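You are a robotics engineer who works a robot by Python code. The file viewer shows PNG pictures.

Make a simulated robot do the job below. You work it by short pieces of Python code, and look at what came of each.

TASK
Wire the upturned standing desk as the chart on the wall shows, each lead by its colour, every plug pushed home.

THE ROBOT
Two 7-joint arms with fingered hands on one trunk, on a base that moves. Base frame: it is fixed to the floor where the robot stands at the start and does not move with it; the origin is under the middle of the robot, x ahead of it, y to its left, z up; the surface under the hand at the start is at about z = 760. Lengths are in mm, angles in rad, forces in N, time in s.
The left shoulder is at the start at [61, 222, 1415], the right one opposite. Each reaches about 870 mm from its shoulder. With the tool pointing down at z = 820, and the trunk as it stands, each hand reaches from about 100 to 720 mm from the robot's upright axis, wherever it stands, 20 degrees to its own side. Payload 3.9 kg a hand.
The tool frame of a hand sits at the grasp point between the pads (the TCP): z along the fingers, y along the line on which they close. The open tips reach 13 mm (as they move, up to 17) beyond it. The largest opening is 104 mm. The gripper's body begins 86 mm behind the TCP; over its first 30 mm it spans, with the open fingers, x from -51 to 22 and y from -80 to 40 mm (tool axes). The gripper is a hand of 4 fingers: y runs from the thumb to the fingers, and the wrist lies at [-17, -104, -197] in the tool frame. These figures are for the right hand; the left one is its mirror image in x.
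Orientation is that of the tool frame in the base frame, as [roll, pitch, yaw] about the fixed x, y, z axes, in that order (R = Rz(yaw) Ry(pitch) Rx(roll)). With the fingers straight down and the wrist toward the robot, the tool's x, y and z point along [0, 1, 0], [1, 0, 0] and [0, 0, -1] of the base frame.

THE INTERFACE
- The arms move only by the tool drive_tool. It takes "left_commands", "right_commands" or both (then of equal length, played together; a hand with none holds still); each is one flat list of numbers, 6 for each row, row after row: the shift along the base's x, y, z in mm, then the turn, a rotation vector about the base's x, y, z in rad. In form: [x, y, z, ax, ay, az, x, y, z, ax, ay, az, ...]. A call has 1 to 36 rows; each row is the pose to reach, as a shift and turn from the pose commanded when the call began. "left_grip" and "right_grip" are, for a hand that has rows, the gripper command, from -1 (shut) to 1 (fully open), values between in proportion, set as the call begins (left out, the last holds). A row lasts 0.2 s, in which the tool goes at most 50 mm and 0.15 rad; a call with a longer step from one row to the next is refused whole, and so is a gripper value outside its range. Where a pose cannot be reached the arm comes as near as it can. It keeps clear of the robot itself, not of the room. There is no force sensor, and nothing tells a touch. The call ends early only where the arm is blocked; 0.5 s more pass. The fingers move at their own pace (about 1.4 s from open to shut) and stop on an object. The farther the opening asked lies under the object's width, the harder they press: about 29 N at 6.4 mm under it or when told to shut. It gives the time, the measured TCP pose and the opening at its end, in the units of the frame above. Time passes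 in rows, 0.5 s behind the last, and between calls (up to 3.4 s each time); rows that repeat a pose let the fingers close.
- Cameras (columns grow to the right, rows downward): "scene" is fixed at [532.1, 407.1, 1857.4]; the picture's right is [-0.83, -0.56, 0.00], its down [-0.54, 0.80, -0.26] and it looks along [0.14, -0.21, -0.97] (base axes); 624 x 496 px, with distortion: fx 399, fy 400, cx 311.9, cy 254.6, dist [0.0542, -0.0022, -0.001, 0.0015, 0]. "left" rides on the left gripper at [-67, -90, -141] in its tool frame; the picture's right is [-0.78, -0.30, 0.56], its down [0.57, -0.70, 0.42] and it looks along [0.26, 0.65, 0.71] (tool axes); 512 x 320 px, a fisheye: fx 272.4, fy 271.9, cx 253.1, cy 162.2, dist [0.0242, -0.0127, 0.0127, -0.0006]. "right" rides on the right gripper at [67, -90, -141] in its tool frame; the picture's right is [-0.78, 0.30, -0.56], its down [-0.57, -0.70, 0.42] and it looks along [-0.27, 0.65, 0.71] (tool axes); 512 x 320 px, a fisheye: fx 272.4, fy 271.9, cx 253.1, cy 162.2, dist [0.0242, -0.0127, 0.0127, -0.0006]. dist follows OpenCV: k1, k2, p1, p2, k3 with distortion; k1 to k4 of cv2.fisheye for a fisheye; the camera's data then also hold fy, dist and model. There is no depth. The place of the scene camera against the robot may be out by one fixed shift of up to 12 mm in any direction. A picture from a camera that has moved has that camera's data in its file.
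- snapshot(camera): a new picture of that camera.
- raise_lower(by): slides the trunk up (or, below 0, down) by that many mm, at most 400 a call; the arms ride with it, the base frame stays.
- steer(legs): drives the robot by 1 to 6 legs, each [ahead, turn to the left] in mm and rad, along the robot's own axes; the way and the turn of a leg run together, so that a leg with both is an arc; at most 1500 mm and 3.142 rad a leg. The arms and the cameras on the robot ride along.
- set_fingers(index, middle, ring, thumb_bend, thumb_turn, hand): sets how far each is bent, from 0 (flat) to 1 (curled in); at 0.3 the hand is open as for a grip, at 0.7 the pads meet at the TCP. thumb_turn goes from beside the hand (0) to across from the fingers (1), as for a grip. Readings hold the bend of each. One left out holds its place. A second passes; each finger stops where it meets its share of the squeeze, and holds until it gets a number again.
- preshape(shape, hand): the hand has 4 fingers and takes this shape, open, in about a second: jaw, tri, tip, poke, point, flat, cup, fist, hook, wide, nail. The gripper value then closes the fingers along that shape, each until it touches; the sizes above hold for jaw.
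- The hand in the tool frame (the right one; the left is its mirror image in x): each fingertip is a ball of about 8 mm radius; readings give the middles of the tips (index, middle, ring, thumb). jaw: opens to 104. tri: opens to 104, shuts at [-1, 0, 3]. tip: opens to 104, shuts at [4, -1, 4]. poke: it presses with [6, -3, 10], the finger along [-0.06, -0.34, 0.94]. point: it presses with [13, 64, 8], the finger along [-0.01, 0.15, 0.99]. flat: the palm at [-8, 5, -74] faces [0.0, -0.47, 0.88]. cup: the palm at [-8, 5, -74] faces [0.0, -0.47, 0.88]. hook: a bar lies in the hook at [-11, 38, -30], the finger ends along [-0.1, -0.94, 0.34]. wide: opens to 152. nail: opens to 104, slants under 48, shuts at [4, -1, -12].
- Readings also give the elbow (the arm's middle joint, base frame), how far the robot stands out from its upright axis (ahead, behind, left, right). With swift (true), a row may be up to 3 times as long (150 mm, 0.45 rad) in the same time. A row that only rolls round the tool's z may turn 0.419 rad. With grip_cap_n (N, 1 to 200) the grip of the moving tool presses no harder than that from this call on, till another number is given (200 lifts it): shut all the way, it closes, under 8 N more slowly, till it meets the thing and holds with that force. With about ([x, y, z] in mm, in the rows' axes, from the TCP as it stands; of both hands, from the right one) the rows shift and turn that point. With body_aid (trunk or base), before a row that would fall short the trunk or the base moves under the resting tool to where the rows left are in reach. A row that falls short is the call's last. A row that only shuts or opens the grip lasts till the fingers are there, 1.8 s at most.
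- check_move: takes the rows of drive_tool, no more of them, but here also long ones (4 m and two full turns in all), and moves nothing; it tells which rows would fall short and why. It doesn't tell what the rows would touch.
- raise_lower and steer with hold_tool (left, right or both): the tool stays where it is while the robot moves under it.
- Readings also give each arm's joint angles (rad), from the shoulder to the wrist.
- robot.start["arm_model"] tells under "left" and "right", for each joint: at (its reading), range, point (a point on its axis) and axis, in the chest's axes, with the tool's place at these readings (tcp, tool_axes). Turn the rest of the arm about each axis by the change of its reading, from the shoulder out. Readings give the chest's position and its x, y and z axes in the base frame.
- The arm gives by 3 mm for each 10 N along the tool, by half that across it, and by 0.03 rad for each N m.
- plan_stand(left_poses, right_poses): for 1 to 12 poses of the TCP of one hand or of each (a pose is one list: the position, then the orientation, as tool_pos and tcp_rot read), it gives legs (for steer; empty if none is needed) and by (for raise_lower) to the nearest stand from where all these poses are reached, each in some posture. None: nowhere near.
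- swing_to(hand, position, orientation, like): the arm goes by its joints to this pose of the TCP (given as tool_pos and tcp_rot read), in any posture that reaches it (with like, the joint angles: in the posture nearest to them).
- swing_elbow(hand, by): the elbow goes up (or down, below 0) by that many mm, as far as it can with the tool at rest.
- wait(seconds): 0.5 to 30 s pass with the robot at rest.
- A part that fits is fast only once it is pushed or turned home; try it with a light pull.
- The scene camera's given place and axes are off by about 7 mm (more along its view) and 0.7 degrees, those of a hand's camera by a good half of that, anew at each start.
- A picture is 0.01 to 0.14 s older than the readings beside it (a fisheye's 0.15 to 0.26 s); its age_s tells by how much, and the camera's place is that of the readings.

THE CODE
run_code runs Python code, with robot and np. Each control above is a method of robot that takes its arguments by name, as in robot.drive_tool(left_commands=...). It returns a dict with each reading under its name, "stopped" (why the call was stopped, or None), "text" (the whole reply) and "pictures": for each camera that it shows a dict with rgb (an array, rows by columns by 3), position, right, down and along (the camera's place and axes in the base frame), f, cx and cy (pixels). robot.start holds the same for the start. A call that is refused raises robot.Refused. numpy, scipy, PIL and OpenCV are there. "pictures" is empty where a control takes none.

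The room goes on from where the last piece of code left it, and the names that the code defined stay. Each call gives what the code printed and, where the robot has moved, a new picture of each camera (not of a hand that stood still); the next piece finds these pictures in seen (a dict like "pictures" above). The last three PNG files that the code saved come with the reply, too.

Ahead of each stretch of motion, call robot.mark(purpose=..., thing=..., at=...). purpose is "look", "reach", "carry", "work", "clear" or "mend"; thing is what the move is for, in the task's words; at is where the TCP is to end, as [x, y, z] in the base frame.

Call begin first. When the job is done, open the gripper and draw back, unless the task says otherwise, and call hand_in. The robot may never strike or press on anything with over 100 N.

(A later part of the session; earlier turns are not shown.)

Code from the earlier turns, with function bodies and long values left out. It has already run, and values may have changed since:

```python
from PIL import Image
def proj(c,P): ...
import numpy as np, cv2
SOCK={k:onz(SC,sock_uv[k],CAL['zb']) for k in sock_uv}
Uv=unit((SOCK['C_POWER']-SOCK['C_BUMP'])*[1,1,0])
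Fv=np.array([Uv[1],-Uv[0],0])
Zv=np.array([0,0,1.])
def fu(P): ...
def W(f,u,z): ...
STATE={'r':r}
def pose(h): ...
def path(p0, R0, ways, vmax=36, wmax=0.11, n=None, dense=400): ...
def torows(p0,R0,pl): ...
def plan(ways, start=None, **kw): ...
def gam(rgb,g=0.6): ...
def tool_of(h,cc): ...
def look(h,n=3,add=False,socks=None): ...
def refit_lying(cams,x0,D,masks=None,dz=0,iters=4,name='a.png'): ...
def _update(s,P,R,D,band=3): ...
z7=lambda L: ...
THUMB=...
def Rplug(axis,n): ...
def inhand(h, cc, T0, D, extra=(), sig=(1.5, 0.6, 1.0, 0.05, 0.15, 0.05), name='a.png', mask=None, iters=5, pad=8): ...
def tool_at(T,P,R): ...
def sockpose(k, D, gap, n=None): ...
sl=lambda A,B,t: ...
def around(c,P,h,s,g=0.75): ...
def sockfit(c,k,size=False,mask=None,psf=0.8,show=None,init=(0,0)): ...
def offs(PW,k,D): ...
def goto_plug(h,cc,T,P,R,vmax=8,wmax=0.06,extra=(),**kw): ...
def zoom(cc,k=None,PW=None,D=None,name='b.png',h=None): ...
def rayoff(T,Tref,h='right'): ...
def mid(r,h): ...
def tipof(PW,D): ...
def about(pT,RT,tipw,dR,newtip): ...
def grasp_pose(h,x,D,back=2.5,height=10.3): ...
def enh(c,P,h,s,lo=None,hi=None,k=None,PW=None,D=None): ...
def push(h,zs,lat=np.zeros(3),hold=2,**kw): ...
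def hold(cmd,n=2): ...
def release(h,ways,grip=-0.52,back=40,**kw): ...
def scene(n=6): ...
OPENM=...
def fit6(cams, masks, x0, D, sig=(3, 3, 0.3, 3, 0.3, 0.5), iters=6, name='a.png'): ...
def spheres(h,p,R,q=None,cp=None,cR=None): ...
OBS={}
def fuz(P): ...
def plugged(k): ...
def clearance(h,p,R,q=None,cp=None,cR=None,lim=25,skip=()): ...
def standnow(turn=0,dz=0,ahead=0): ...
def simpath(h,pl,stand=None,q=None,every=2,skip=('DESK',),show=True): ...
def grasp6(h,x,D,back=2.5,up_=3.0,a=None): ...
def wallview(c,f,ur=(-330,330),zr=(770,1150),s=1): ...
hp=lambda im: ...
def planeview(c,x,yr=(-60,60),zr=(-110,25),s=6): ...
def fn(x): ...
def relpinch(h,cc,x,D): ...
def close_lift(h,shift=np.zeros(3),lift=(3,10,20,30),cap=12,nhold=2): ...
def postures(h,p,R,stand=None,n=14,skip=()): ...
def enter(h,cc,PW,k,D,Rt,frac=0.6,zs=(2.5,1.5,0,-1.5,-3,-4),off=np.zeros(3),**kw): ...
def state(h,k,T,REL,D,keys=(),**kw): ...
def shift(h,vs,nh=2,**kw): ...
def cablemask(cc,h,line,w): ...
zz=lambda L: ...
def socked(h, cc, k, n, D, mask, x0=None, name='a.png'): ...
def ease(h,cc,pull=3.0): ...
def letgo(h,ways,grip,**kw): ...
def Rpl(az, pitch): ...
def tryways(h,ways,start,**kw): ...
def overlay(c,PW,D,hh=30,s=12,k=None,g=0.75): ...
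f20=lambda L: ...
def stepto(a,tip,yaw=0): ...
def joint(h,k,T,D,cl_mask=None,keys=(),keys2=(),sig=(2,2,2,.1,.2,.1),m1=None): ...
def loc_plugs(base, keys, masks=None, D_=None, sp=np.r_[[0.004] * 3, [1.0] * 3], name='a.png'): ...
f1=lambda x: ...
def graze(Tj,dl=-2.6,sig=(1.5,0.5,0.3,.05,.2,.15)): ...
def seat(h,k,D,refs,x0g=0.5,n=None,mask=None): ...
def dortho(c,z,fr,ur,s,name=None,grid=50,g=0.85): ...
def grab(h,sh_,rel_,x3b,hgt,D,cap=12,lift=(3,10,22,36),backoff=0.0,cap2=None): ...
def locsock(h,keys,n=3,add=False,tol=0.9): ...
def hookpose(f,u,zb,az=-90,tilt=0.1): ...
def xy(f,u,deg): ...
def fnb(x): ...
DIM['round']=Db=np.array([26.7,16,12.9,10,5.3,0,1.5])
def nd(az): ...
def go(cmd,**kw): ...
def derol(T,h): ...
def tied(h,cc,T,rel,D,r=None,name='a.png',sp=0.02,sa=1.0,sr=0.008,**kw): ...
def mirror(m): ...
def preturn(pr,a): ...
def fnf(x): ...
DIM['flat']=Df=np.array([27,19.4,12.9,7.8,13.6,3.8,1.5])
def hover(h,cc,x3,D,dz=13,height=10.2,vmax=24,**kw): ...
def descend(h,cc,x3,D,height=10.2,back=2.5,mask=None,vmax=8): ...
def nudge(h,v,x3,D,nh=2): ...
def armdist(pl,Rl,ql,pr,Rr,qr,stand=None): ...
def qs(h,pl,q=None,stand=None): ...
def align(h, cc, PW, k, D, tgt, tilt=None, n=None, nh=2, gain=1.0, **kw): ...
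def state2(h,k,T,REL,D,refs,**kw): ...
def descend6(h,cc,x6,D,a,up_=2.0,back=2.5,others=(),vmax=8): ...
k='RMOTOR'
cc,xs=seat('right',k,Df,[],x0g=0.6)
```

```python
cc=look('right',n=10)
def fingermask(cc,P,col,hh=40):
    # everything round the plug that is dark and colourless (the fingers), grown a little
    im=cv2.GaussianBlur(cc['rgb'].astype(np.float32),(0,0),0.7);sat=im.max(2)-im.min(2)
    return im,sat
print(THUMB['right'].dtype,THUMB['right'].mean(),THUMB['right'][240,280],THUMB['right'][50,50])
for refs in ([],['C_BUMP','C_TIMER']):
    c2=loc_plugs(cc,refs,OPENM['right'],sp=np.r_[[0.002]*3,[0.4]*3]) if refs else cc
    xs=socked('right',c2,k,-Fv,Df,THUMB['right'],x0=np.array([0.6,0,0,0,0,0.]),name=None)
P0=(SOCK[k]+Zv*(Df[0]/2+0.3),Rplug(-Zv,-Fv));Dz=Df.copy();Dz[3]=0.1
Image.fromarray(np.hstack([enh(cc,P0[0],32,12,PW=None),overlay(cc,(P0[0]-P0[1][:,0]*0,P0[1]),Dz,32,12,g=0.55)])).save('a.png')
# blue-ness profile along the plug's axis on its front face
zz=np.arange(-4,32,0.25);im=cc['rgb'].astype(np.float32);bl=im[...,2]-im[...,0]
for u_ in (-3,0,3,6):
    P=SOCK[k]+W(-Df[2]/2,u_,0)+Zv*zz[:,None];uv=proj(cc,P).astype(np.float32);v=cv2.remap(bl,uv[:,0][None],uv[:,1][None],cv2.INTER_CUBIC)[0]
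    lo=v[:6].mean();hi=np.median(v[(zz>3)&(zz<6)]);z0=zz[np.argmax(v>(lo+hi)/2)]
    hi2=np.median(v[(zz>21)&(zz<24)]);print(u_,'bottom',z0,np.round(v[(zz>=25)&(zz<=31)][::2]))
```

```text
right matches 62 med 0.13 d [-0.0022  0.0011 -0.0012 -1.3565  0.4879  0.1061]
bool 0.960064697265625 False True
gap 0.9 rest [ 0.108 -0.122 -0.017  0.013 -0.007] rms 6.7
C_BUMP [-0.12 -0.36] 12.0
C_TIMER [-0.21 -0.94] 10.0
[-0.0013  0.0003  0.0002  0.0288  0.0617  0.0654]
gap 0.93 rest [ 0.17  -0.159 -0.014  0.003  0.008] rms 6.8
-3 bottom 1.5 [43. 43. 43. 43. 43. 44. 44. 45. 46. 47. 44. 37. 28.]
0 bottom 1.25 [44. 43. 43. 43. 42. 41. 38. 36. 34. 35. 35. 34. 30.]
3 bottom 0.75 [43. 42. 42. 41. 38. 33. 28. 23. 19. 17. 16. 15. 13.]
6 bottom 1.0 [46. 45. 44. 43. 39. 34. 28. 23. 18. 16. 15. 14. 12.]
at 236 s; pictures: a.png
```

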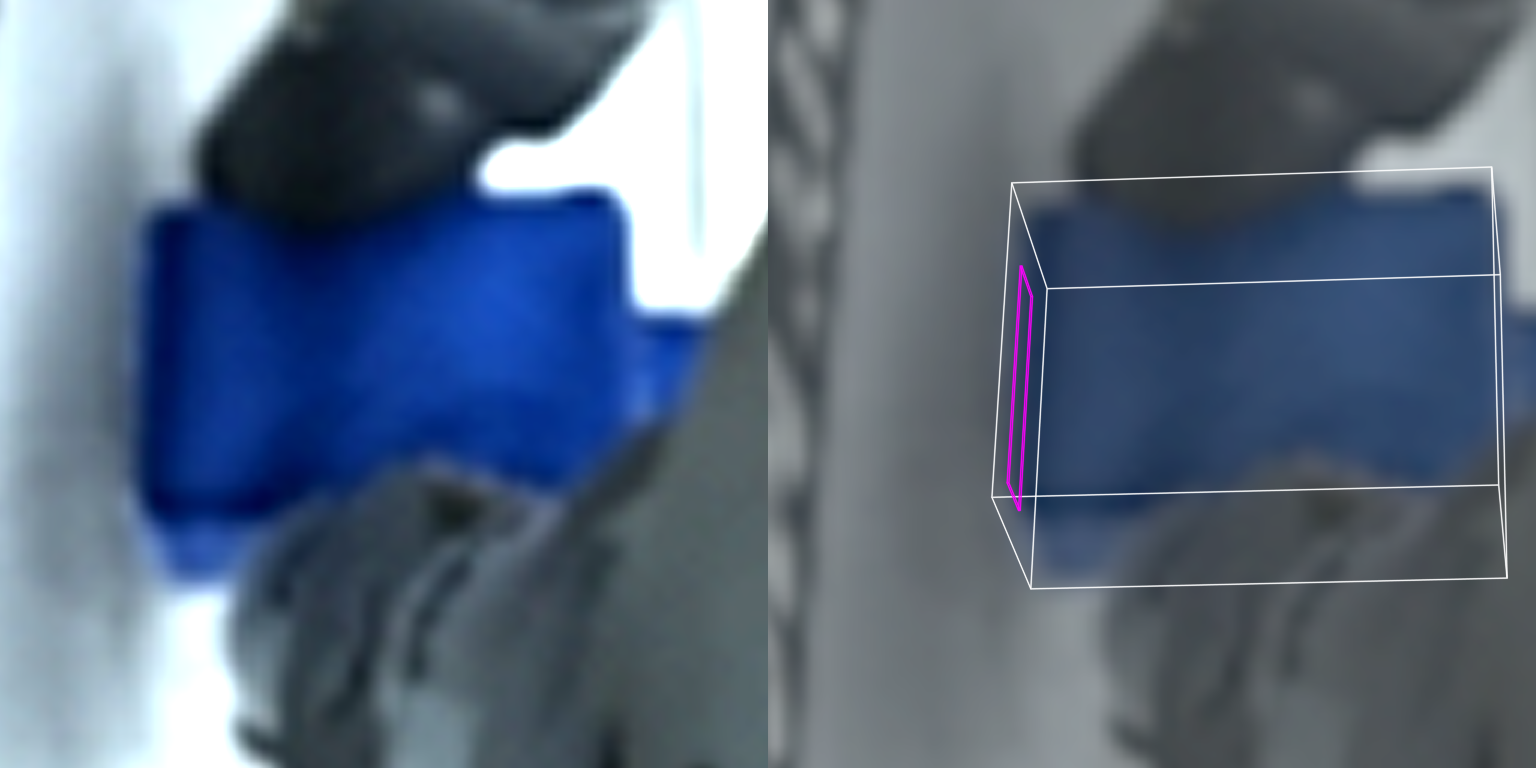

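```python
r=shift('right',[W(0.2,-1.0,-5),W(0.6,-2.4,-9.5),W(0.9,-3.4,-13),W(1.0,-4.0,-15.5)],nh=2,grip_cap_n=29)
cc,xs=seat('right',k,Df,[],x0g=0.6)
def bottom(cc,k,D,n=-Fv):
    zz=np.arange(-4,32,0.1);im=cc['rgb'].astype(np.float32);bl=im.max(2)-im.min(2);out=[]
    for u_ in (-3,0,3,5):
        P=SOCK[k]+n*D[2]/2+np.cross(Zv,n)*-u_+Zv*zz[:,None];uv=proj(cc,P).astype(np.float32);v=cv2.remap(bl,uv[:,0][None],uv[:,1][None],cv2.INTER_CUBIC)[0]
        lo=v[:15].mean();hi=np.median(v[(zz>3)&(zz<6)]);out.append(round(float(zz[np.argmax(v>(lo+hi)/2)]),2))
    return out
print(bottom(cc,k,Df),bottom(c2,k,Df))
```

```text
t 237.0 stopped None chest [185.3, 23.9, 1180.5] base [189.4, 22.4, 0.552]
right [891.3, -190.9, 809.9] [ 823.7 -390.3] [2.695, 0.831, 2.904] open 10.4 q [-0.255, 0.634, 0.552, 1.552, 1.806, -1.012, -2.142] elbow [420.3, -312.9, 957.3] tips [7.6, 14.0, 5.0] [-5.1, -9.7, -0.5]
right matches 63 med 0.1 d [-0.0005  0.0001 -0.0023 -1.7124  0.8399 -0.1028]
gap 0.93 rest [0.011 0.051 0.014 0.001 0.003] rms 7.7
lag [-2.02  4.3  10.45]
[0.8, 0.3, 0.2, 0.1] [1.4, 1.2, 0.8, 1.0]
at 237 s; pictures: scene, a.png, b.png
```

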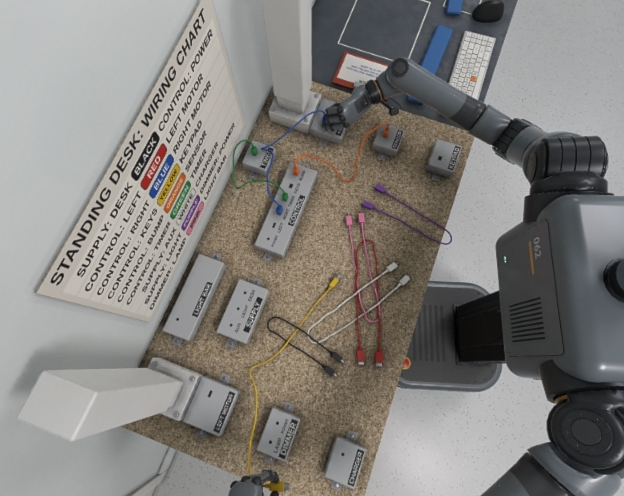

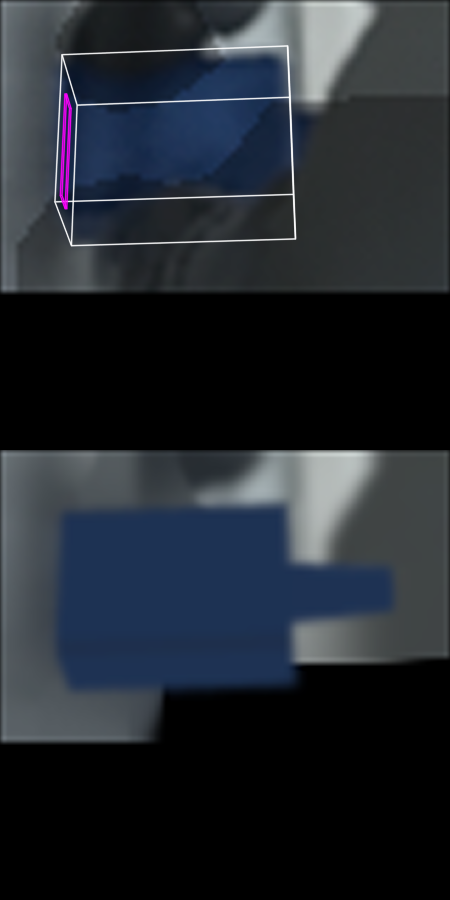

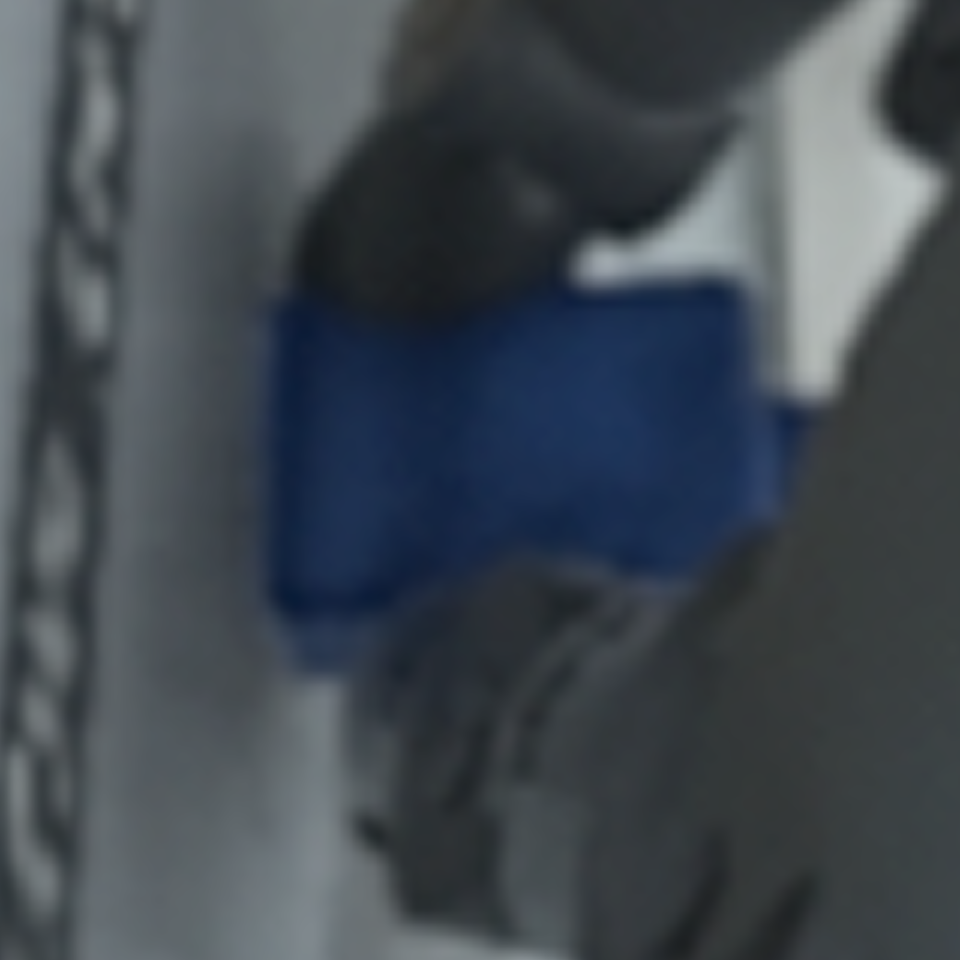

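```python
plugged('RMOTOR')
sc=scene(10);cl=look('left',n=6)
res={}
for nm,x0 in (('KR',xy(565,231,165)),('KL',xy(570,270,168))):
    for roll in (0,np.pi/2):
        x=fit6([sc,cl],[None,THUMB['left']],np.r_[x0,1.55 if roll else 0,0,roll],Db,sig=(3,3,0.3,0.3,0.03,0.05),name=None);res[nm,roll>0]=x
        print(nm,roll,fu(x[:2]),np.degrees(x[2]-0.231))
Image.fromarray(np.hstack([around(cl,W(568,250,765),36,12),around(sc,W(568,250,765),18,24)])).save('a.png')
```

```text
left matches 461 med 0.07 d [ 0.0003  0.0039 -0.0018 -2.0932  2.1271 -1.7064]
fit [495.33 353.57   3.13   0.16   0.02  -0.  ] sd [0.19 0.23 0.02 0.21 0.02 0.03] rms [8.9, 6.99]
KR 0 [563.2 230.5] 166.0899895037254
fit [495.12 354.47   3.13   1.14   0.02   1.63] sd [0.23 0.24 0.02 0.22 0.02 0.03] rms [10.08, 7.3]
KR 1.5707963267948966 [563.2 231.4] 166.07008229258443
fit [492.28 392.95   3.12  -0.19  -0.01  -0.  ] sd [0.2  0.22 0.02 0.22 0.02 0.03] rms [8.75, 6.28]
KL 0 [569.3 269.5] 165.4475757834189
fit [491.97 394.13   3.13   1.08   0.     1.65] sd [0.22 0.24 0.02 0.24 0.02 0.03] rms [10.76, 6.81]
KL 1.5707963267948966 [569.3 270.7] 166.26443101155027
at 237 s; pictures: a.png
```

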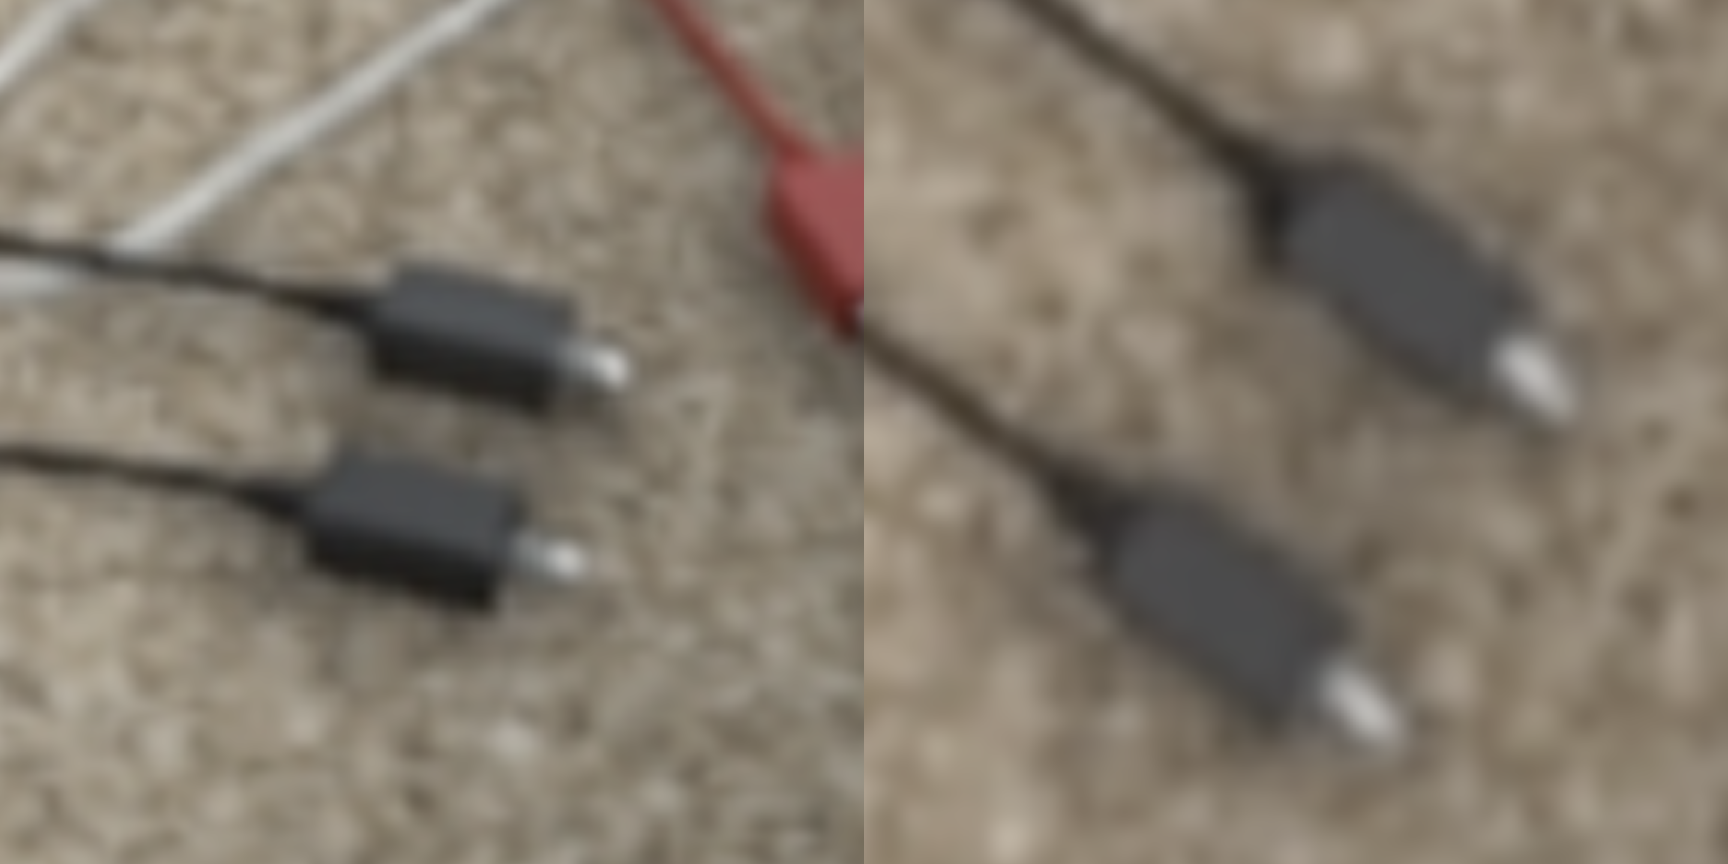

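```python
KR=res['KR',False][:3];KL=res['KL',False][:3]
pb,Rb,Tb=grasp6('right',np.r_[KR,0,0,0],Db,up_=10.2-Db[2]/2)
p2,R2=tool_of('right',cc);stR=STATE['cmd'];zt_=R2[:,2]
def leave(h,cc,d=32,up=8):
    # rows that take the pressure off, wait for the fingers, and the first waypoint back along the fingers
    p2,R2=tool_of(h,cc);return p2,R2,(p2-R2[:,2]*d+Zv*up,R2)
p2,R2,w0=leave('right',cc)
wR=[w0,(W(745,-330,925),sl(R2,Rb,0.12)),(W(620,-20,930),sl(R2,Rb,0.6)),(pb+Zv*70-Uv*25,sl(R2,Rb,0.95)),(pb+Zv*35,Rb),(pb+Zv*14,Rb)]
plR=path(p2,R2,wR,vmax=44,wmax=0.13);print(len(plR));q=simpath('right',plR,every=2)
pl=[(stR[0]*0.4+p2*0.6,stR[1]),(p2,R2),(p2,R2)]+plR
cmd=hold({'right_commands':torows(*stR,pl)},2);print(len(cmd['right_commands'])//6,robot.check_move(**cmd)['text'][:200])
postures('right',pb,Rb,skip=('DESK',))
```

```text
21
0 [ 811. -395.  821.] [-0.29  0.6   0.6   1.62  1.78 -1.04 -2.11] e 0 elb [ 323. -395.  957.] {'RMOTORBOX': ('th1', 10), 'SENSORBOX': ('cam', 20), 'P_RMOTOR': ('idx1', 0), 'Q_RMOTOR': ('idx1', 5)}
2 [ 772. -373.  885.] [-0.45  0.62  0.66  1.94  1.71 -1.03 -1.79] e 0 elb [ 280. -410.  974.] {}
4 [ 736. -315.  926.] [-0.55  0.65  0.64  2.23  1.57 -1.02 -1.39] e 0 elb [ 257. -421.  991.] {}
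6 [ 698. -241.  928.] [-0.58  0.7   0.51  2.43  1.37 -1.05 -0.99] e 0 elb [ 256. -429.  999.] {}
8 [ 667. -163.  929.] [-0.51  0.77  0.31  2.48  1.16 -1.1  -0.61] e 56 elb [ 283. -434.  999.] {}
10 [640. -84. 930.] [-0.31  0.82  0.04  2.48  0.99 -1.2  -0.24] e 89 elb [ 337. -426.  989.] {}
12 [615.  -4. 929.] [-0.02  0.77 -0.27  2.48  0.89 -1.34  0.07] e 47 elb [ 406. -387.  967.] {}
14 [594.  74. 912.] [ 0.19  0.64 -0.52  2.4   0.83 -1.37  0.28] e 0 elb [ 451. -333.  951.] {}
16 [577. 149. 877.] [ 0.32  0.49 -0.68  2.18  0.82 -1.32  0.38] e 0 elb [ 471. -278.  939.] {}
18 [570. 216. 828.] [ 0.41  0.33 -0.76  1.87  0.9  -1.21  0.39] e 0 elb [ 480. -224.  935.] {}
20 [570. 228. 784.] [ 0.42  0.29 -0.8   1.71  0.94 -1.12  0.33] e 0 elb [ 478. -213.  933.] {}
26 right hand would fall short: row 12, 13, 14, 15, 16, 18, 19, 20, 21, 22, 23, 24, 25, 26 (row 12: joint 1, 4 at its end (1 is at the shoulder); short by 19.0 mm and 0.035 rad; another posture of the ar
[0.19, -0.15, -0.46, 1.61, 0.59, -1.4, -0.02] [379.0, -129.0, 907.0] {}
[0.49, 0.37, -0.9, 1.69, 1.01, -1.0, 0.37] [499.0, -224.0, 947.0] {}
[0.58, 0.45, -1.02, 1.7, 1.08, -0.9, 0.44] [525.0, -233.0, 968.0] {}
[0.74, 0.55, -1.2, 1.72, 1.17, -0.74, 0.53] [559.0, -238.0, 1004.0] {}
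[0.84, 0.59, -1.31, 1.72, 1.22, -0.64, 0.59] [578.0, -236.0, 1029.0] {}
[1.43, 0.57, -2.01, 1.72, 1.25, -0.06, 1.07] [628.0, -170.0, 1164.0] {}
[1.72, 0.33, -2.21, 1.41, -2.58, -0.26, -1.01] [607.0, -83.0, 1225.0] {}
[0.35, 0.14, -0.48, 1.35, -2.18, 1.19, 2.97] [451.0, -186.0, 919.0] {}
[0.35, 0.14, -0.48, 1.35, -2.18, 1.19, 2.97] [451.0, -186.0, 919.0] {}
[0.35, 0.14, -0.48, 1.35, -2.18, 1.19, 2.97] [452.0, -187.0, 920.0] {}
at 237 s; pictures: scene
```

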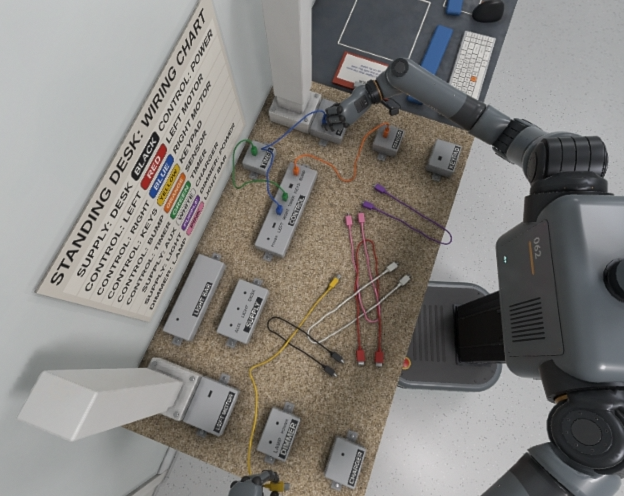

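```python
OBS['ORARCH']=(np.array([640,-425,795.]),np.array([700,-400,875.]))
wR=[w0,(W(775,-335,915),sl(R2,Rb,0.18)),(W(730,-80,900),sl(R2,Rb,0.78)),(W(610,170,850),Rb),(pb+Zv*35,Rb),(pb+Zv*14,Rb)]
plR=path(p2,R2,wR,vmax=44,wmax=0.13);print(len(plR));q=simpath('right',plR,every=2)
pl=[(stR[0]*0.4+p2*0.6,stR[1]),(p2,R2),(p2,R2)]+plR
cmd=hold({'right_commands':torows(*stR,pl)},2);print(len(cmd['right_commands'])//6,robot.check_move(**cmd)['text'][:200])
```

```text
21
0 [ 810. -395.  821.] [-0.29  0.6   0.6   1.62  1.78 -1.04 -2.11] e 0 elb [ 322. -395.  957.] {'RMOTORBOX': ('th1', 10), 'SENSORBOX': ('cam', 20), 'P_RMOTOR': ('idx1', 1), 'Q_RMOTOR': ('idx1', 6), 'ORARCH': ('palmI', 0)}
2 [ 782. -367.  891.] [-0.42  0.68  0.63  1.93  1.68 -1.03 -1.67] e 0 elb [ 295. -421.  983.] {}
4 [ 768. -305.  915.] [-0.42  0.81  0.53  2.09  1.54 -1.06 -1.2 ] e 0 elb [ 310. -442. 1006.] {}
6 [ 757. -237.  912.] [-0.31  0.93  0.35  2.14  1.45 -1.12 -0.8 ] e 0 elb [ 352. -450. 1021.] {}
8 [ 747. -161.  907.] [-0.09  1.01  0.11  2.11  1.45 -1.19 -0.47] e 0 elb [ 409. -441. 1030.] {}
10 [732. -86. 901.] [ 0.16  0.99 -0.14  2.03  1.48 -1.27 -0.2 ] e 0 elb [ 464. -412. 1028.] {}
12 [702.  -5. 891.] [ 0.31  0.9  -0.35  2.04  1.39 -1.25  0.01] e 0 elb [ 492. -378. 1013.] {}
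14 [665.  72. 878.] [ 0.41  0.77 -0.53  2.02  1.29 -1.22  0.2 ] e 0 elb [ 510. -336.  996.] {}
16 [624. 146. 858.] [ 0.49  0.61 -0.69  1.94  1.2  -1.18  0.35] e 0 elb [ 520. -288.  978.] {}
18 [580. 214. 827.] [ 0.53  0.45 -0.84  1.83  1.06 -1.1   0.45] e 0 elb [ 516. -240.  961.] {}
20 [570. 228. 784.] [ 0.51  0.39 -0.91  1.73  1.02 -1.01  0.4 ] e 0 elb [ 507. -227.  953.] {}
26 every row is in reach
right fingertips at the last pose, as now bent (base frame): [[495.0, 369.0, 782.0], [542.0, 347.0, 824.0], [561.0, 341.0, 819.0], [503.0, 343.0, 782.0]]
at 237 s; pictures: scene
```

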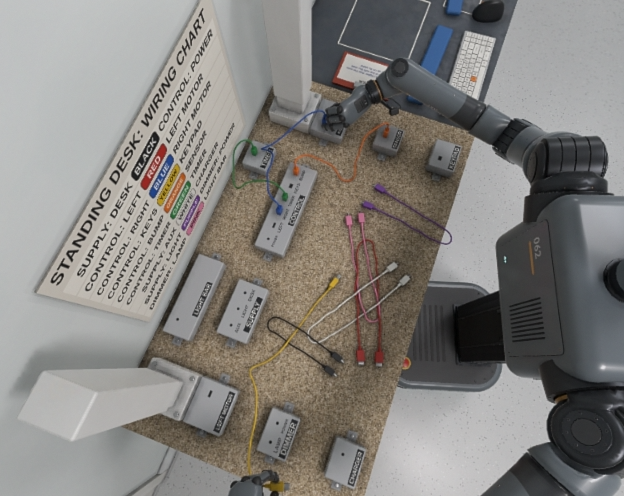

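```python
p3=p2+Uv*3+Zv*1;wR[0]=(w0[0]+Uv*3,w0[1])
plR=path(p3,R2,wR,vmax=44,wmax=0.13)
pl=[(stR[0]*0.3+p2*0.7,stR[1]),(p2+Uv*1.5,R2),(p3,R2)]+plR
robot.mark(purpose='reach',thing='black lead, first plug',at=[float(v) for v in pb])
r=go(hold({'right_commands':torows(*stR,pl)},2),right_grip=-0.55)
cc=look('right');x3=refit_lying([cc],KR,Db,[OPENM['right']]);relpinch('right',cc,np.r_[x3,0,0,0],Db)
```

```text
t 242.3 stopped None chest [188.4, 22.8, 1178.5] base [189.4, 22.4, 0.552]
right [499.4, 353.8, 783.8] [567.2 229.8] [-3.004, -0.599, 2.852] open 22.0 q [0.52, 0.393, -0.923, 1.733, 1.014, -1.007, 0.422] elbow [549.1, -107.3, 950.6] tips [8.7, 18.8, 5.4] [-0.6, -19.6, 3.0]
right matches 270 med 0.08 d [-0.0023 -0.0029  0.0011  0.5444 -0.5999  0.6529]
plug [495.35 353.37   3.13] [0.11 0.13 0.01]
pinch rel plug [ 1.   -1.8  16.92] height 23.37 ball line [ 0.002 -1.    -0.002]
at 242 s; pictures: scene, right, a.png
```

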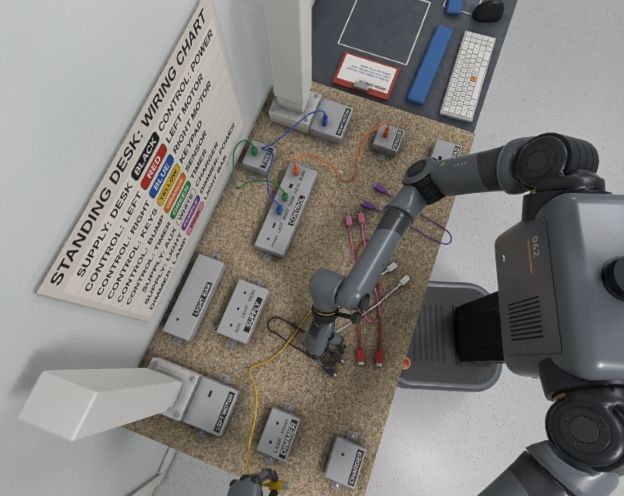

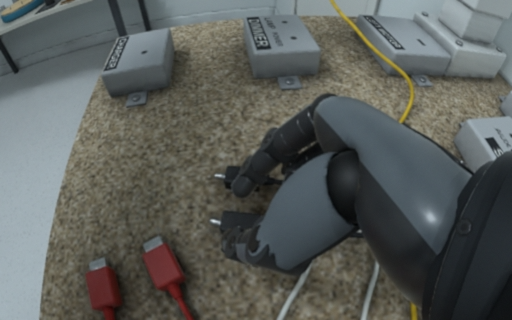

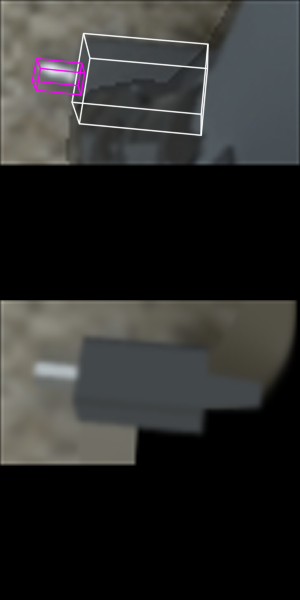

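```python
cc,x3b,TR,sh_,rel_=descend('right',cc,x3,Db,height=9.8)
```

```text
t 243.6 stopped None chest [188.4, 22.6, 1178.6] base [189.4, 22.4, 0.552]
right [503.9, 350.8, 770.5] [570.9 225.8] [-3.003, -0.601, 2.851] open 21.8 q [0.513, 0.393, -0.927, 1.703, 1.025, -0.986, 0.389] elbow [548.7, -103.9, 948.4] tips [7.5, 18.9, 5.8] [-0.6, -19.6, 3.0]
right matches 271 med 0.08 d [ 0.      0.0004  0.0001 -0.3117 -0.4565  0.8091]
plug [495.4  353.68   3.14] [0.09 0.1  0.01]
pinch rel plug [-3.45  1.26  4.56] height 11.01 ball line [-0.008 -1.     0.   ]
at 244 s; pictures: scene, right, a.png, b.png
```

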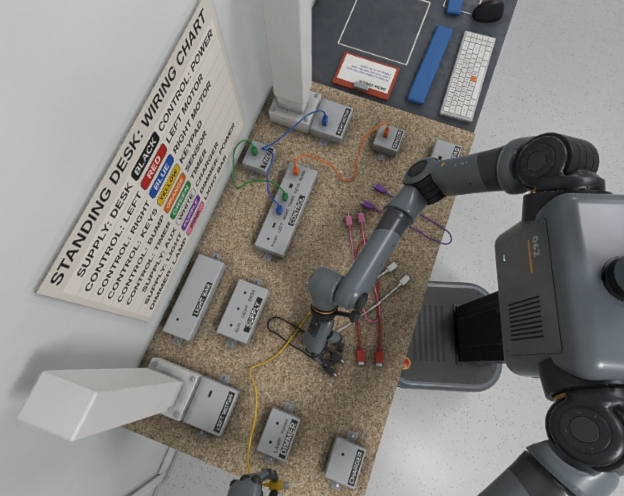

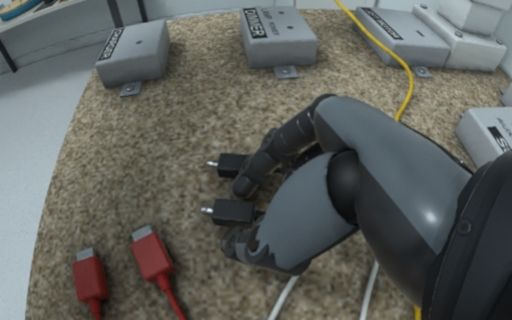

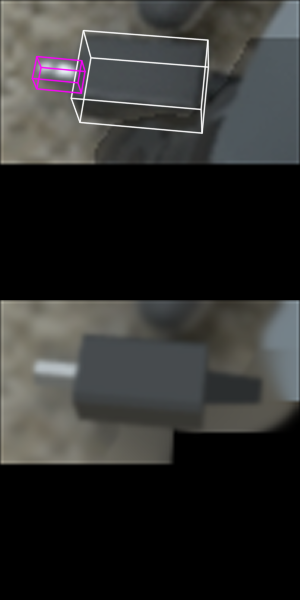

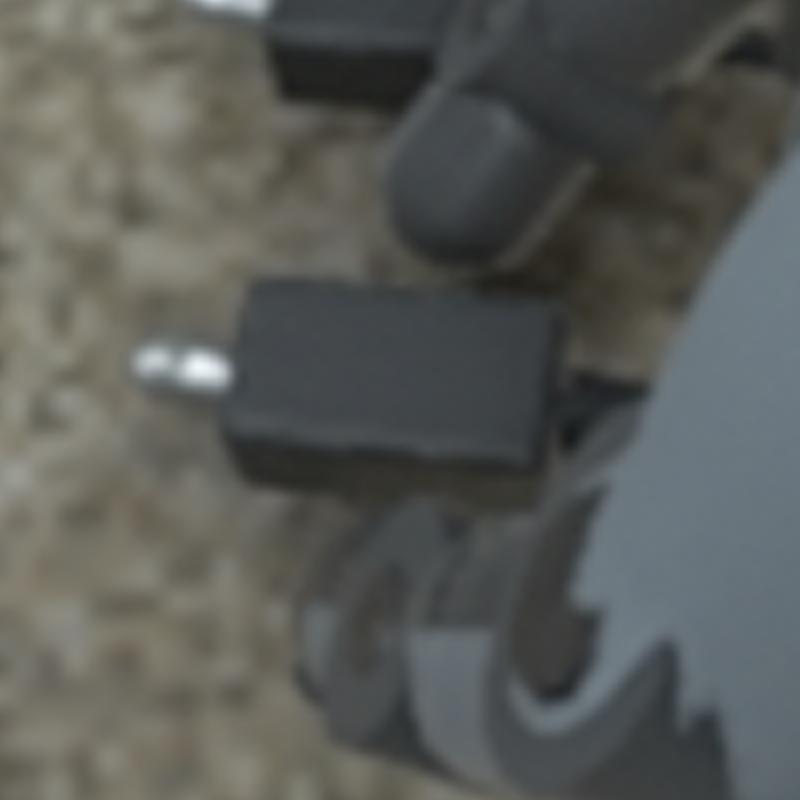

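```python
robot.mark(purpose='carry',thing='black lead, first plug',at=[float(v) for v in pose('right')[0]+Zv*36])
r=grab('right',sh_,rel_,x3b,9.8,Db,cap=14,backoff=6)
cc=look('right');cl=look('left');RELR=(3,-0.7,-3.6);TR,PW=tied('right',cc,TR,RELR,Db,sp=0.1,extra=[(cl,THUMB['left'])])
print(np.round(fuz(PW[0]),1),np.round(fuz(PW[1].T),3))
Image.fromarray(around(cc,PW[0],60,7)).save('b.png')
```

```text
t 244.3 stopped None chest [186.8, 21.5, 1179.9] base [189.4, 22.4, 0.552]
right [503.7, 352.5, 770.3] [571.1 227.5] [-3.008, -0.6, 2.851] open 22.4 q [0.515, 0.389, -0.927, 1.698, 1.026, -0.984, 0.387] elbow [547.7, -105.4, 949.6] tips [8.3, 18.6, 4.5] [-0.2, -21.2, 3.3]
t 246.2 stopped None chest [187.1, 22.0, 1179.8] base [189.4, 22.4, 0.552]
right [513.2, 353.6, 805.0] [580.6 226.4] [-3.008, -0.594, 2.854] open 8.5 q [0.546, 0.414, -0.892, 1.763, 1.038, -1.045, 0.431] elbow [555.5, -103.1, 959.5] tips [7.4, 10.1, 4.5] [-0.3, -16.8, 2.9]
right matches 263 med 0.09 d [-0.0015  0.0005  0.0005 -0.5013 -0.6798  1.8539]
left matches 390 med 0.07 d [-0.0006  0.0039 -0.0006 -1.3451  1.7688 -1.2115]
in hand change [-0.794 -0.363 -0.185  0.     0.002  0.003] sd [0.09  0.135 0.147 0.008 0.011 0.008] rms [8.6, 11.4]
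rel [ 2.21 -1.07 -3.78]
[571.9 227.9 799.3] [[-0.973  0.229 -0.01 ]
 [-0.229 -0.973 -0.001]
 [-0.01   0.001  1.   ]]
at 246 s; pictures: scene, right, a.png, b.png
```

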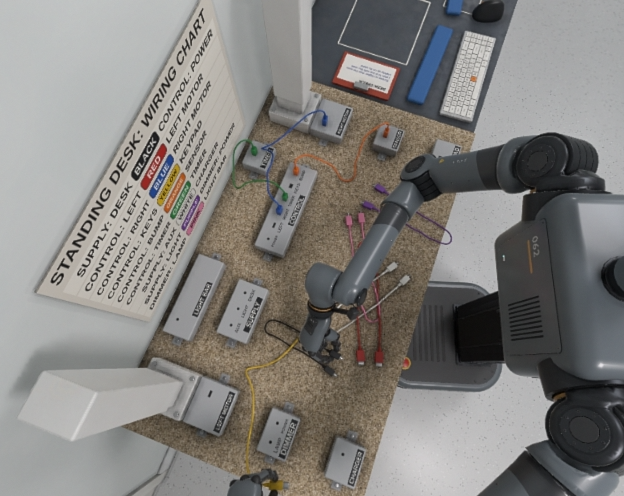

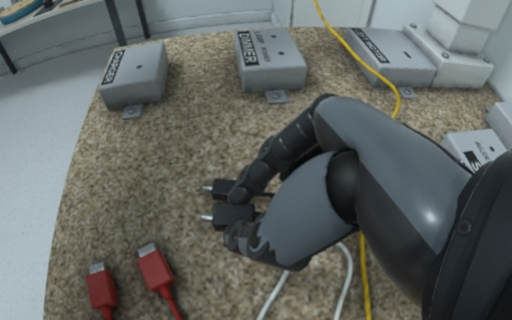

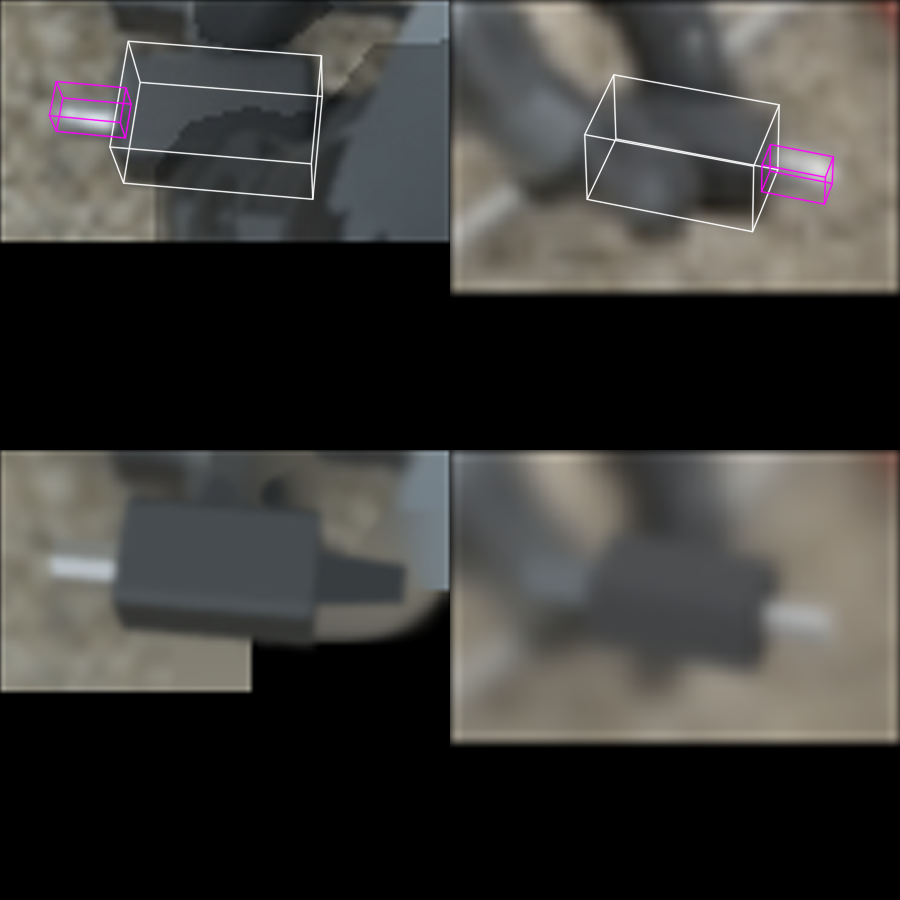

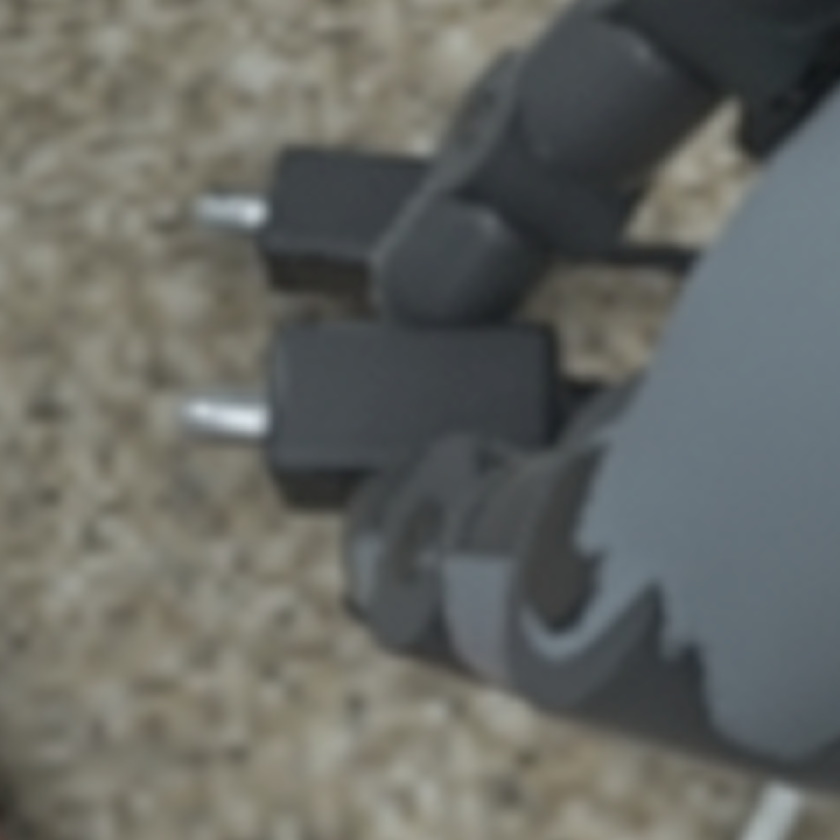

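```python
sc=scene(10);dortho(sc,762,(520,900),(100,480),2.6,'a.png');dortho(cl,762,(520,900),(100,480),2.6,'b.png')
Image.fromarray(gam(cl['rgb'])).resize((1024,640),Image.BICUBIC).save('c.png')
```

```text
at 246 s; pictures: a.png, b.png, c.png
```

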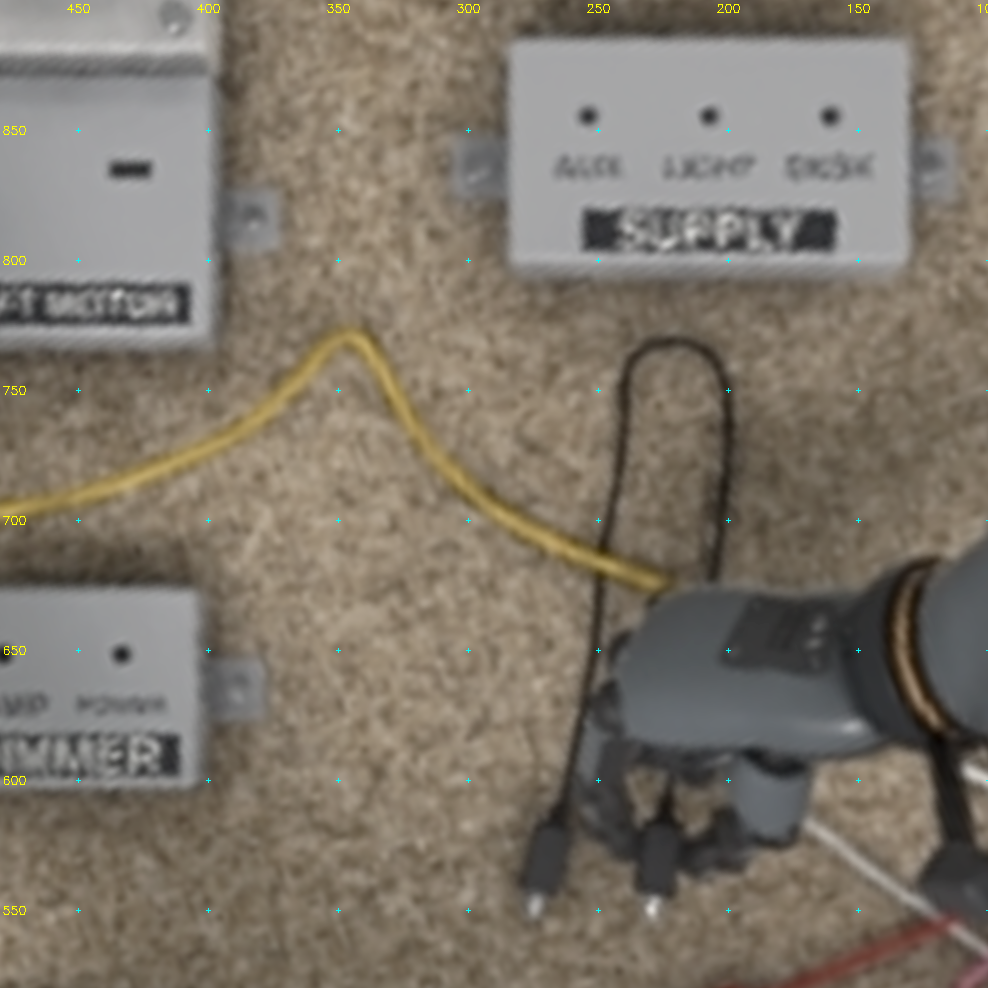

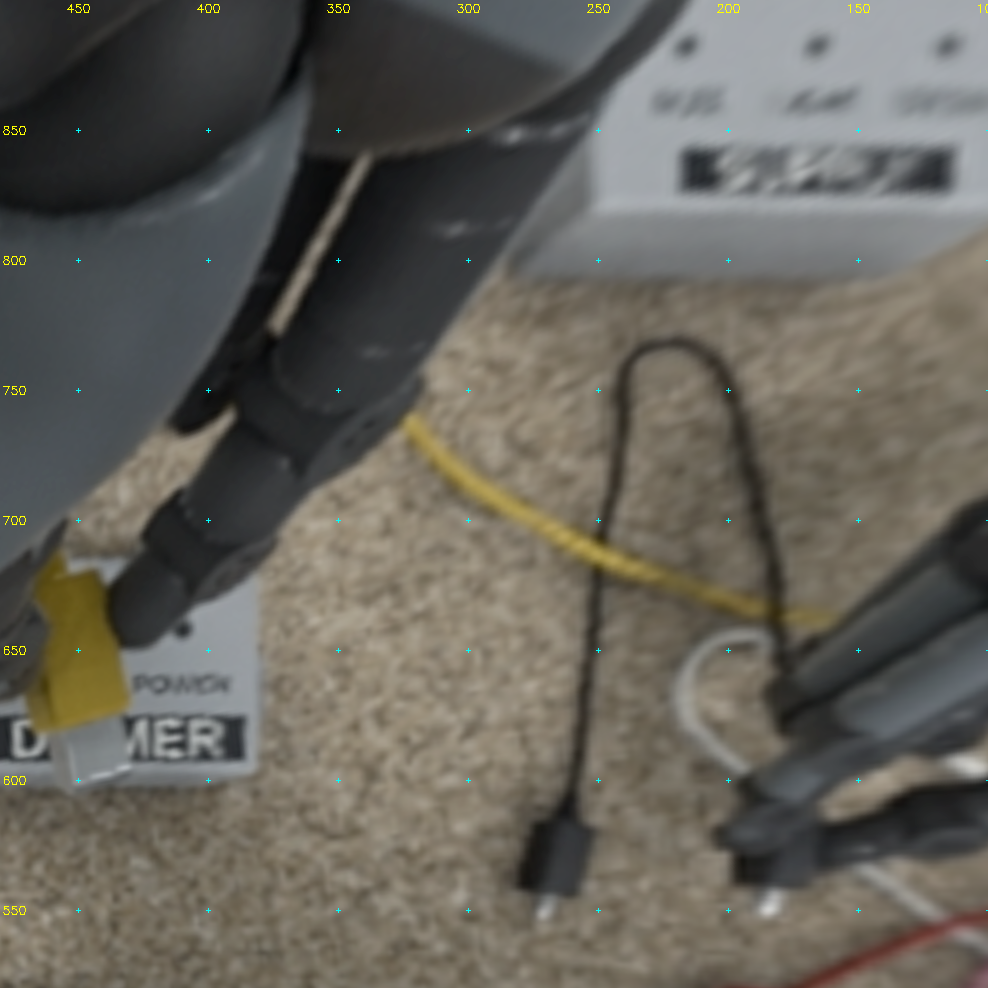

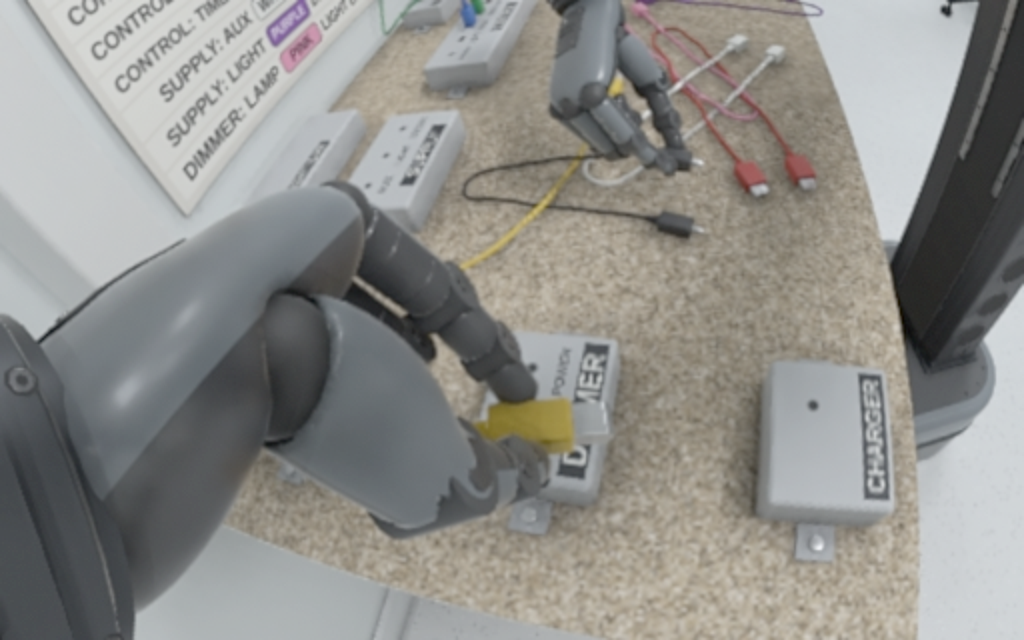

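```python
RELR=(2.2,-1.0,-3.7);k='S_DESK';stR=tool_of('right',cc);pg,Rg=tool_at(TR,*sockpose(k,Db,8))
wR=[tool_at(TR,W(630,215,870),Rpl(170,20)),tool_at(TR,W(760,180,905),Rpl(177,65)),(pg+Zv*25-Fv*6,Rg),(pg,Rg)]
plR=path(*stR,wR,vmax=34);print(len(plR));q=simpath('right',plR,every=2);print(tryways('right',wR,stR,vmax=34))
ph,Rh=tool_at(TR,*sockpose(k,Db,-Db[3]));print(clearance('right',ph,Rh,lim=30))
```

```text
17
0 [588. 226. 816.] [ 0.58  0.43 -0.9   1.78  1.02 -1.06  0.45] e 0 elb [ 525. -230.  965.] {}
2 [621. 219. 865.] [ 0.68  0.49 -0.89  1.87  0.94 -1.14  0.47] e 0 elb [ 551. -232.  991.] {}
4 [655. 210. 887.] [ 0.75  0.54 -0.92  1.91  0.83 -1.15  0.44] e 0 elb [ 567. -236. 1010.] {}
6 [688. 201. 901.] [ 0.79  0.59 -0.96  1.93  0.69 -1.13  0.4 ] e 0 elb [ 575. -244. 1023.] {}
8 [720. 192. 910.] [ 0.8   0.63 -1.01  1.94  0.53 -1.09  0.35] e 0 elb [ 579. -253. 1031.] {}
10 [755. 182. 914.] [ 0.8   0.67 -1.05  1.91  0.34 -1.01  0.31] e 0 elb [ 578. -262. 1033.] {}
12 [795. 173. 902.] [ 0.75  0.67 -1.09  1.81  0.09 -0.86  0.29] e 0 elb [ 570. -270. 1024.] {}
14 [833. 166. 867.] [ 0.65  0.61 -1.07  1.6  -0.29 -0.64  0.36] e 0 elb [ 548. -266.  995.] {}
16 [843. 165. 835.] [ 0.59  0.54 -1.04  1.46 -0.47 -0.53  0.43] e 0 elb [ 533. -256.  977.] {'SUPPLY': ('th1', 25)}
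(18, 'every row is in reach')
{'SUPPLY': ('th1', 7)}
at 246 s; pictures: scene
```

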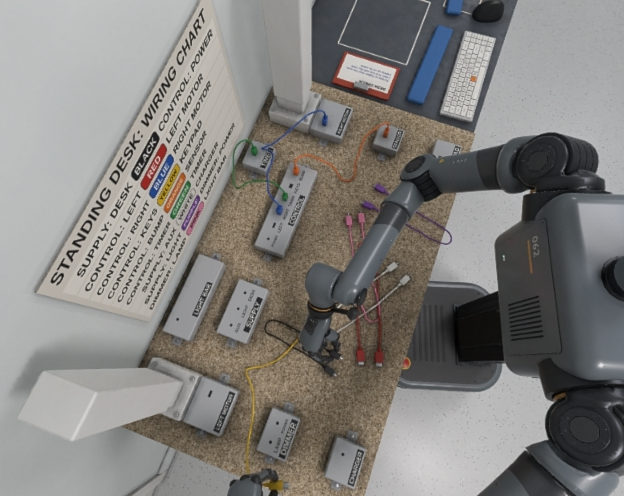

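```python
wR=[tool_at(TR,W(635,225,865),Rpl(170,20)),tool_at(TR,W(775,218,895),Rpl(177,65)),(pg+Zv*28-Fv*4+Uv*16,Rg),(pg,Rg)]
robot.mark(purpose='carry',thing='black lead, first plug, to SUPPLY DESK',at=[float(v) for v in pg])
r=go(hold(plan({'right':wR},start={'right':stR},vmax=32),2));STATE['cmd']=(pg,Rg)
cc,TR,PW=state('right',k,TR,RELR,Db,keys=[],sp=0.08)
cl=look('left');sc=scene();dortho(sc,780,(520,1000),(0,480),2.0,'a.png')
Image.fromarray(np.hstack([around(cl,PW[0],30,14),overlay(cl,PW,Db,30,14)])).save('c.png')
```

```text
t 250.5 stopped None chest [188.5, 21.7, 1180.6] base [189.4, 22.4, 0.552]
right [782.4, 355.1, 835.1] [843.  166.1] [2.786, 0.904, 2.972] open 7.4 q [0.593, 0.539, -1.044, 1.457, -0.475, -0.532, 0.443] elbow [583.2, -122.2, 978.3] tips [7.7, 9.0, 3.3] [0.6, -17.4, 3.8]
right matches 53 med 0.13 d [-0.0013  0.0012 -0.001  -1.1811  0.5777  0.881 ]
lag (tool - command) [ 1.33  0.86 -0.48] [ 0.006  0.001 -0.002]
in hand change [-0.017  0.001 -0.264 -0.004  0.027  0.018] sd [0.061 0.105 0.17  0.008 0.013 0.007] rms [8.3]
rel [ 2.27 -1.02 -3.91]
TIP [ 1.54 -0.14  6.97] [ 0.026 -0.012 -0.003]
left matches 400 med 0.07 d [-0.0012  0.0034  0.0002 -1.1986  1.45   -1.0524]
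at 250 s; pictures: scene, right, b.png, a.png, c.png
```

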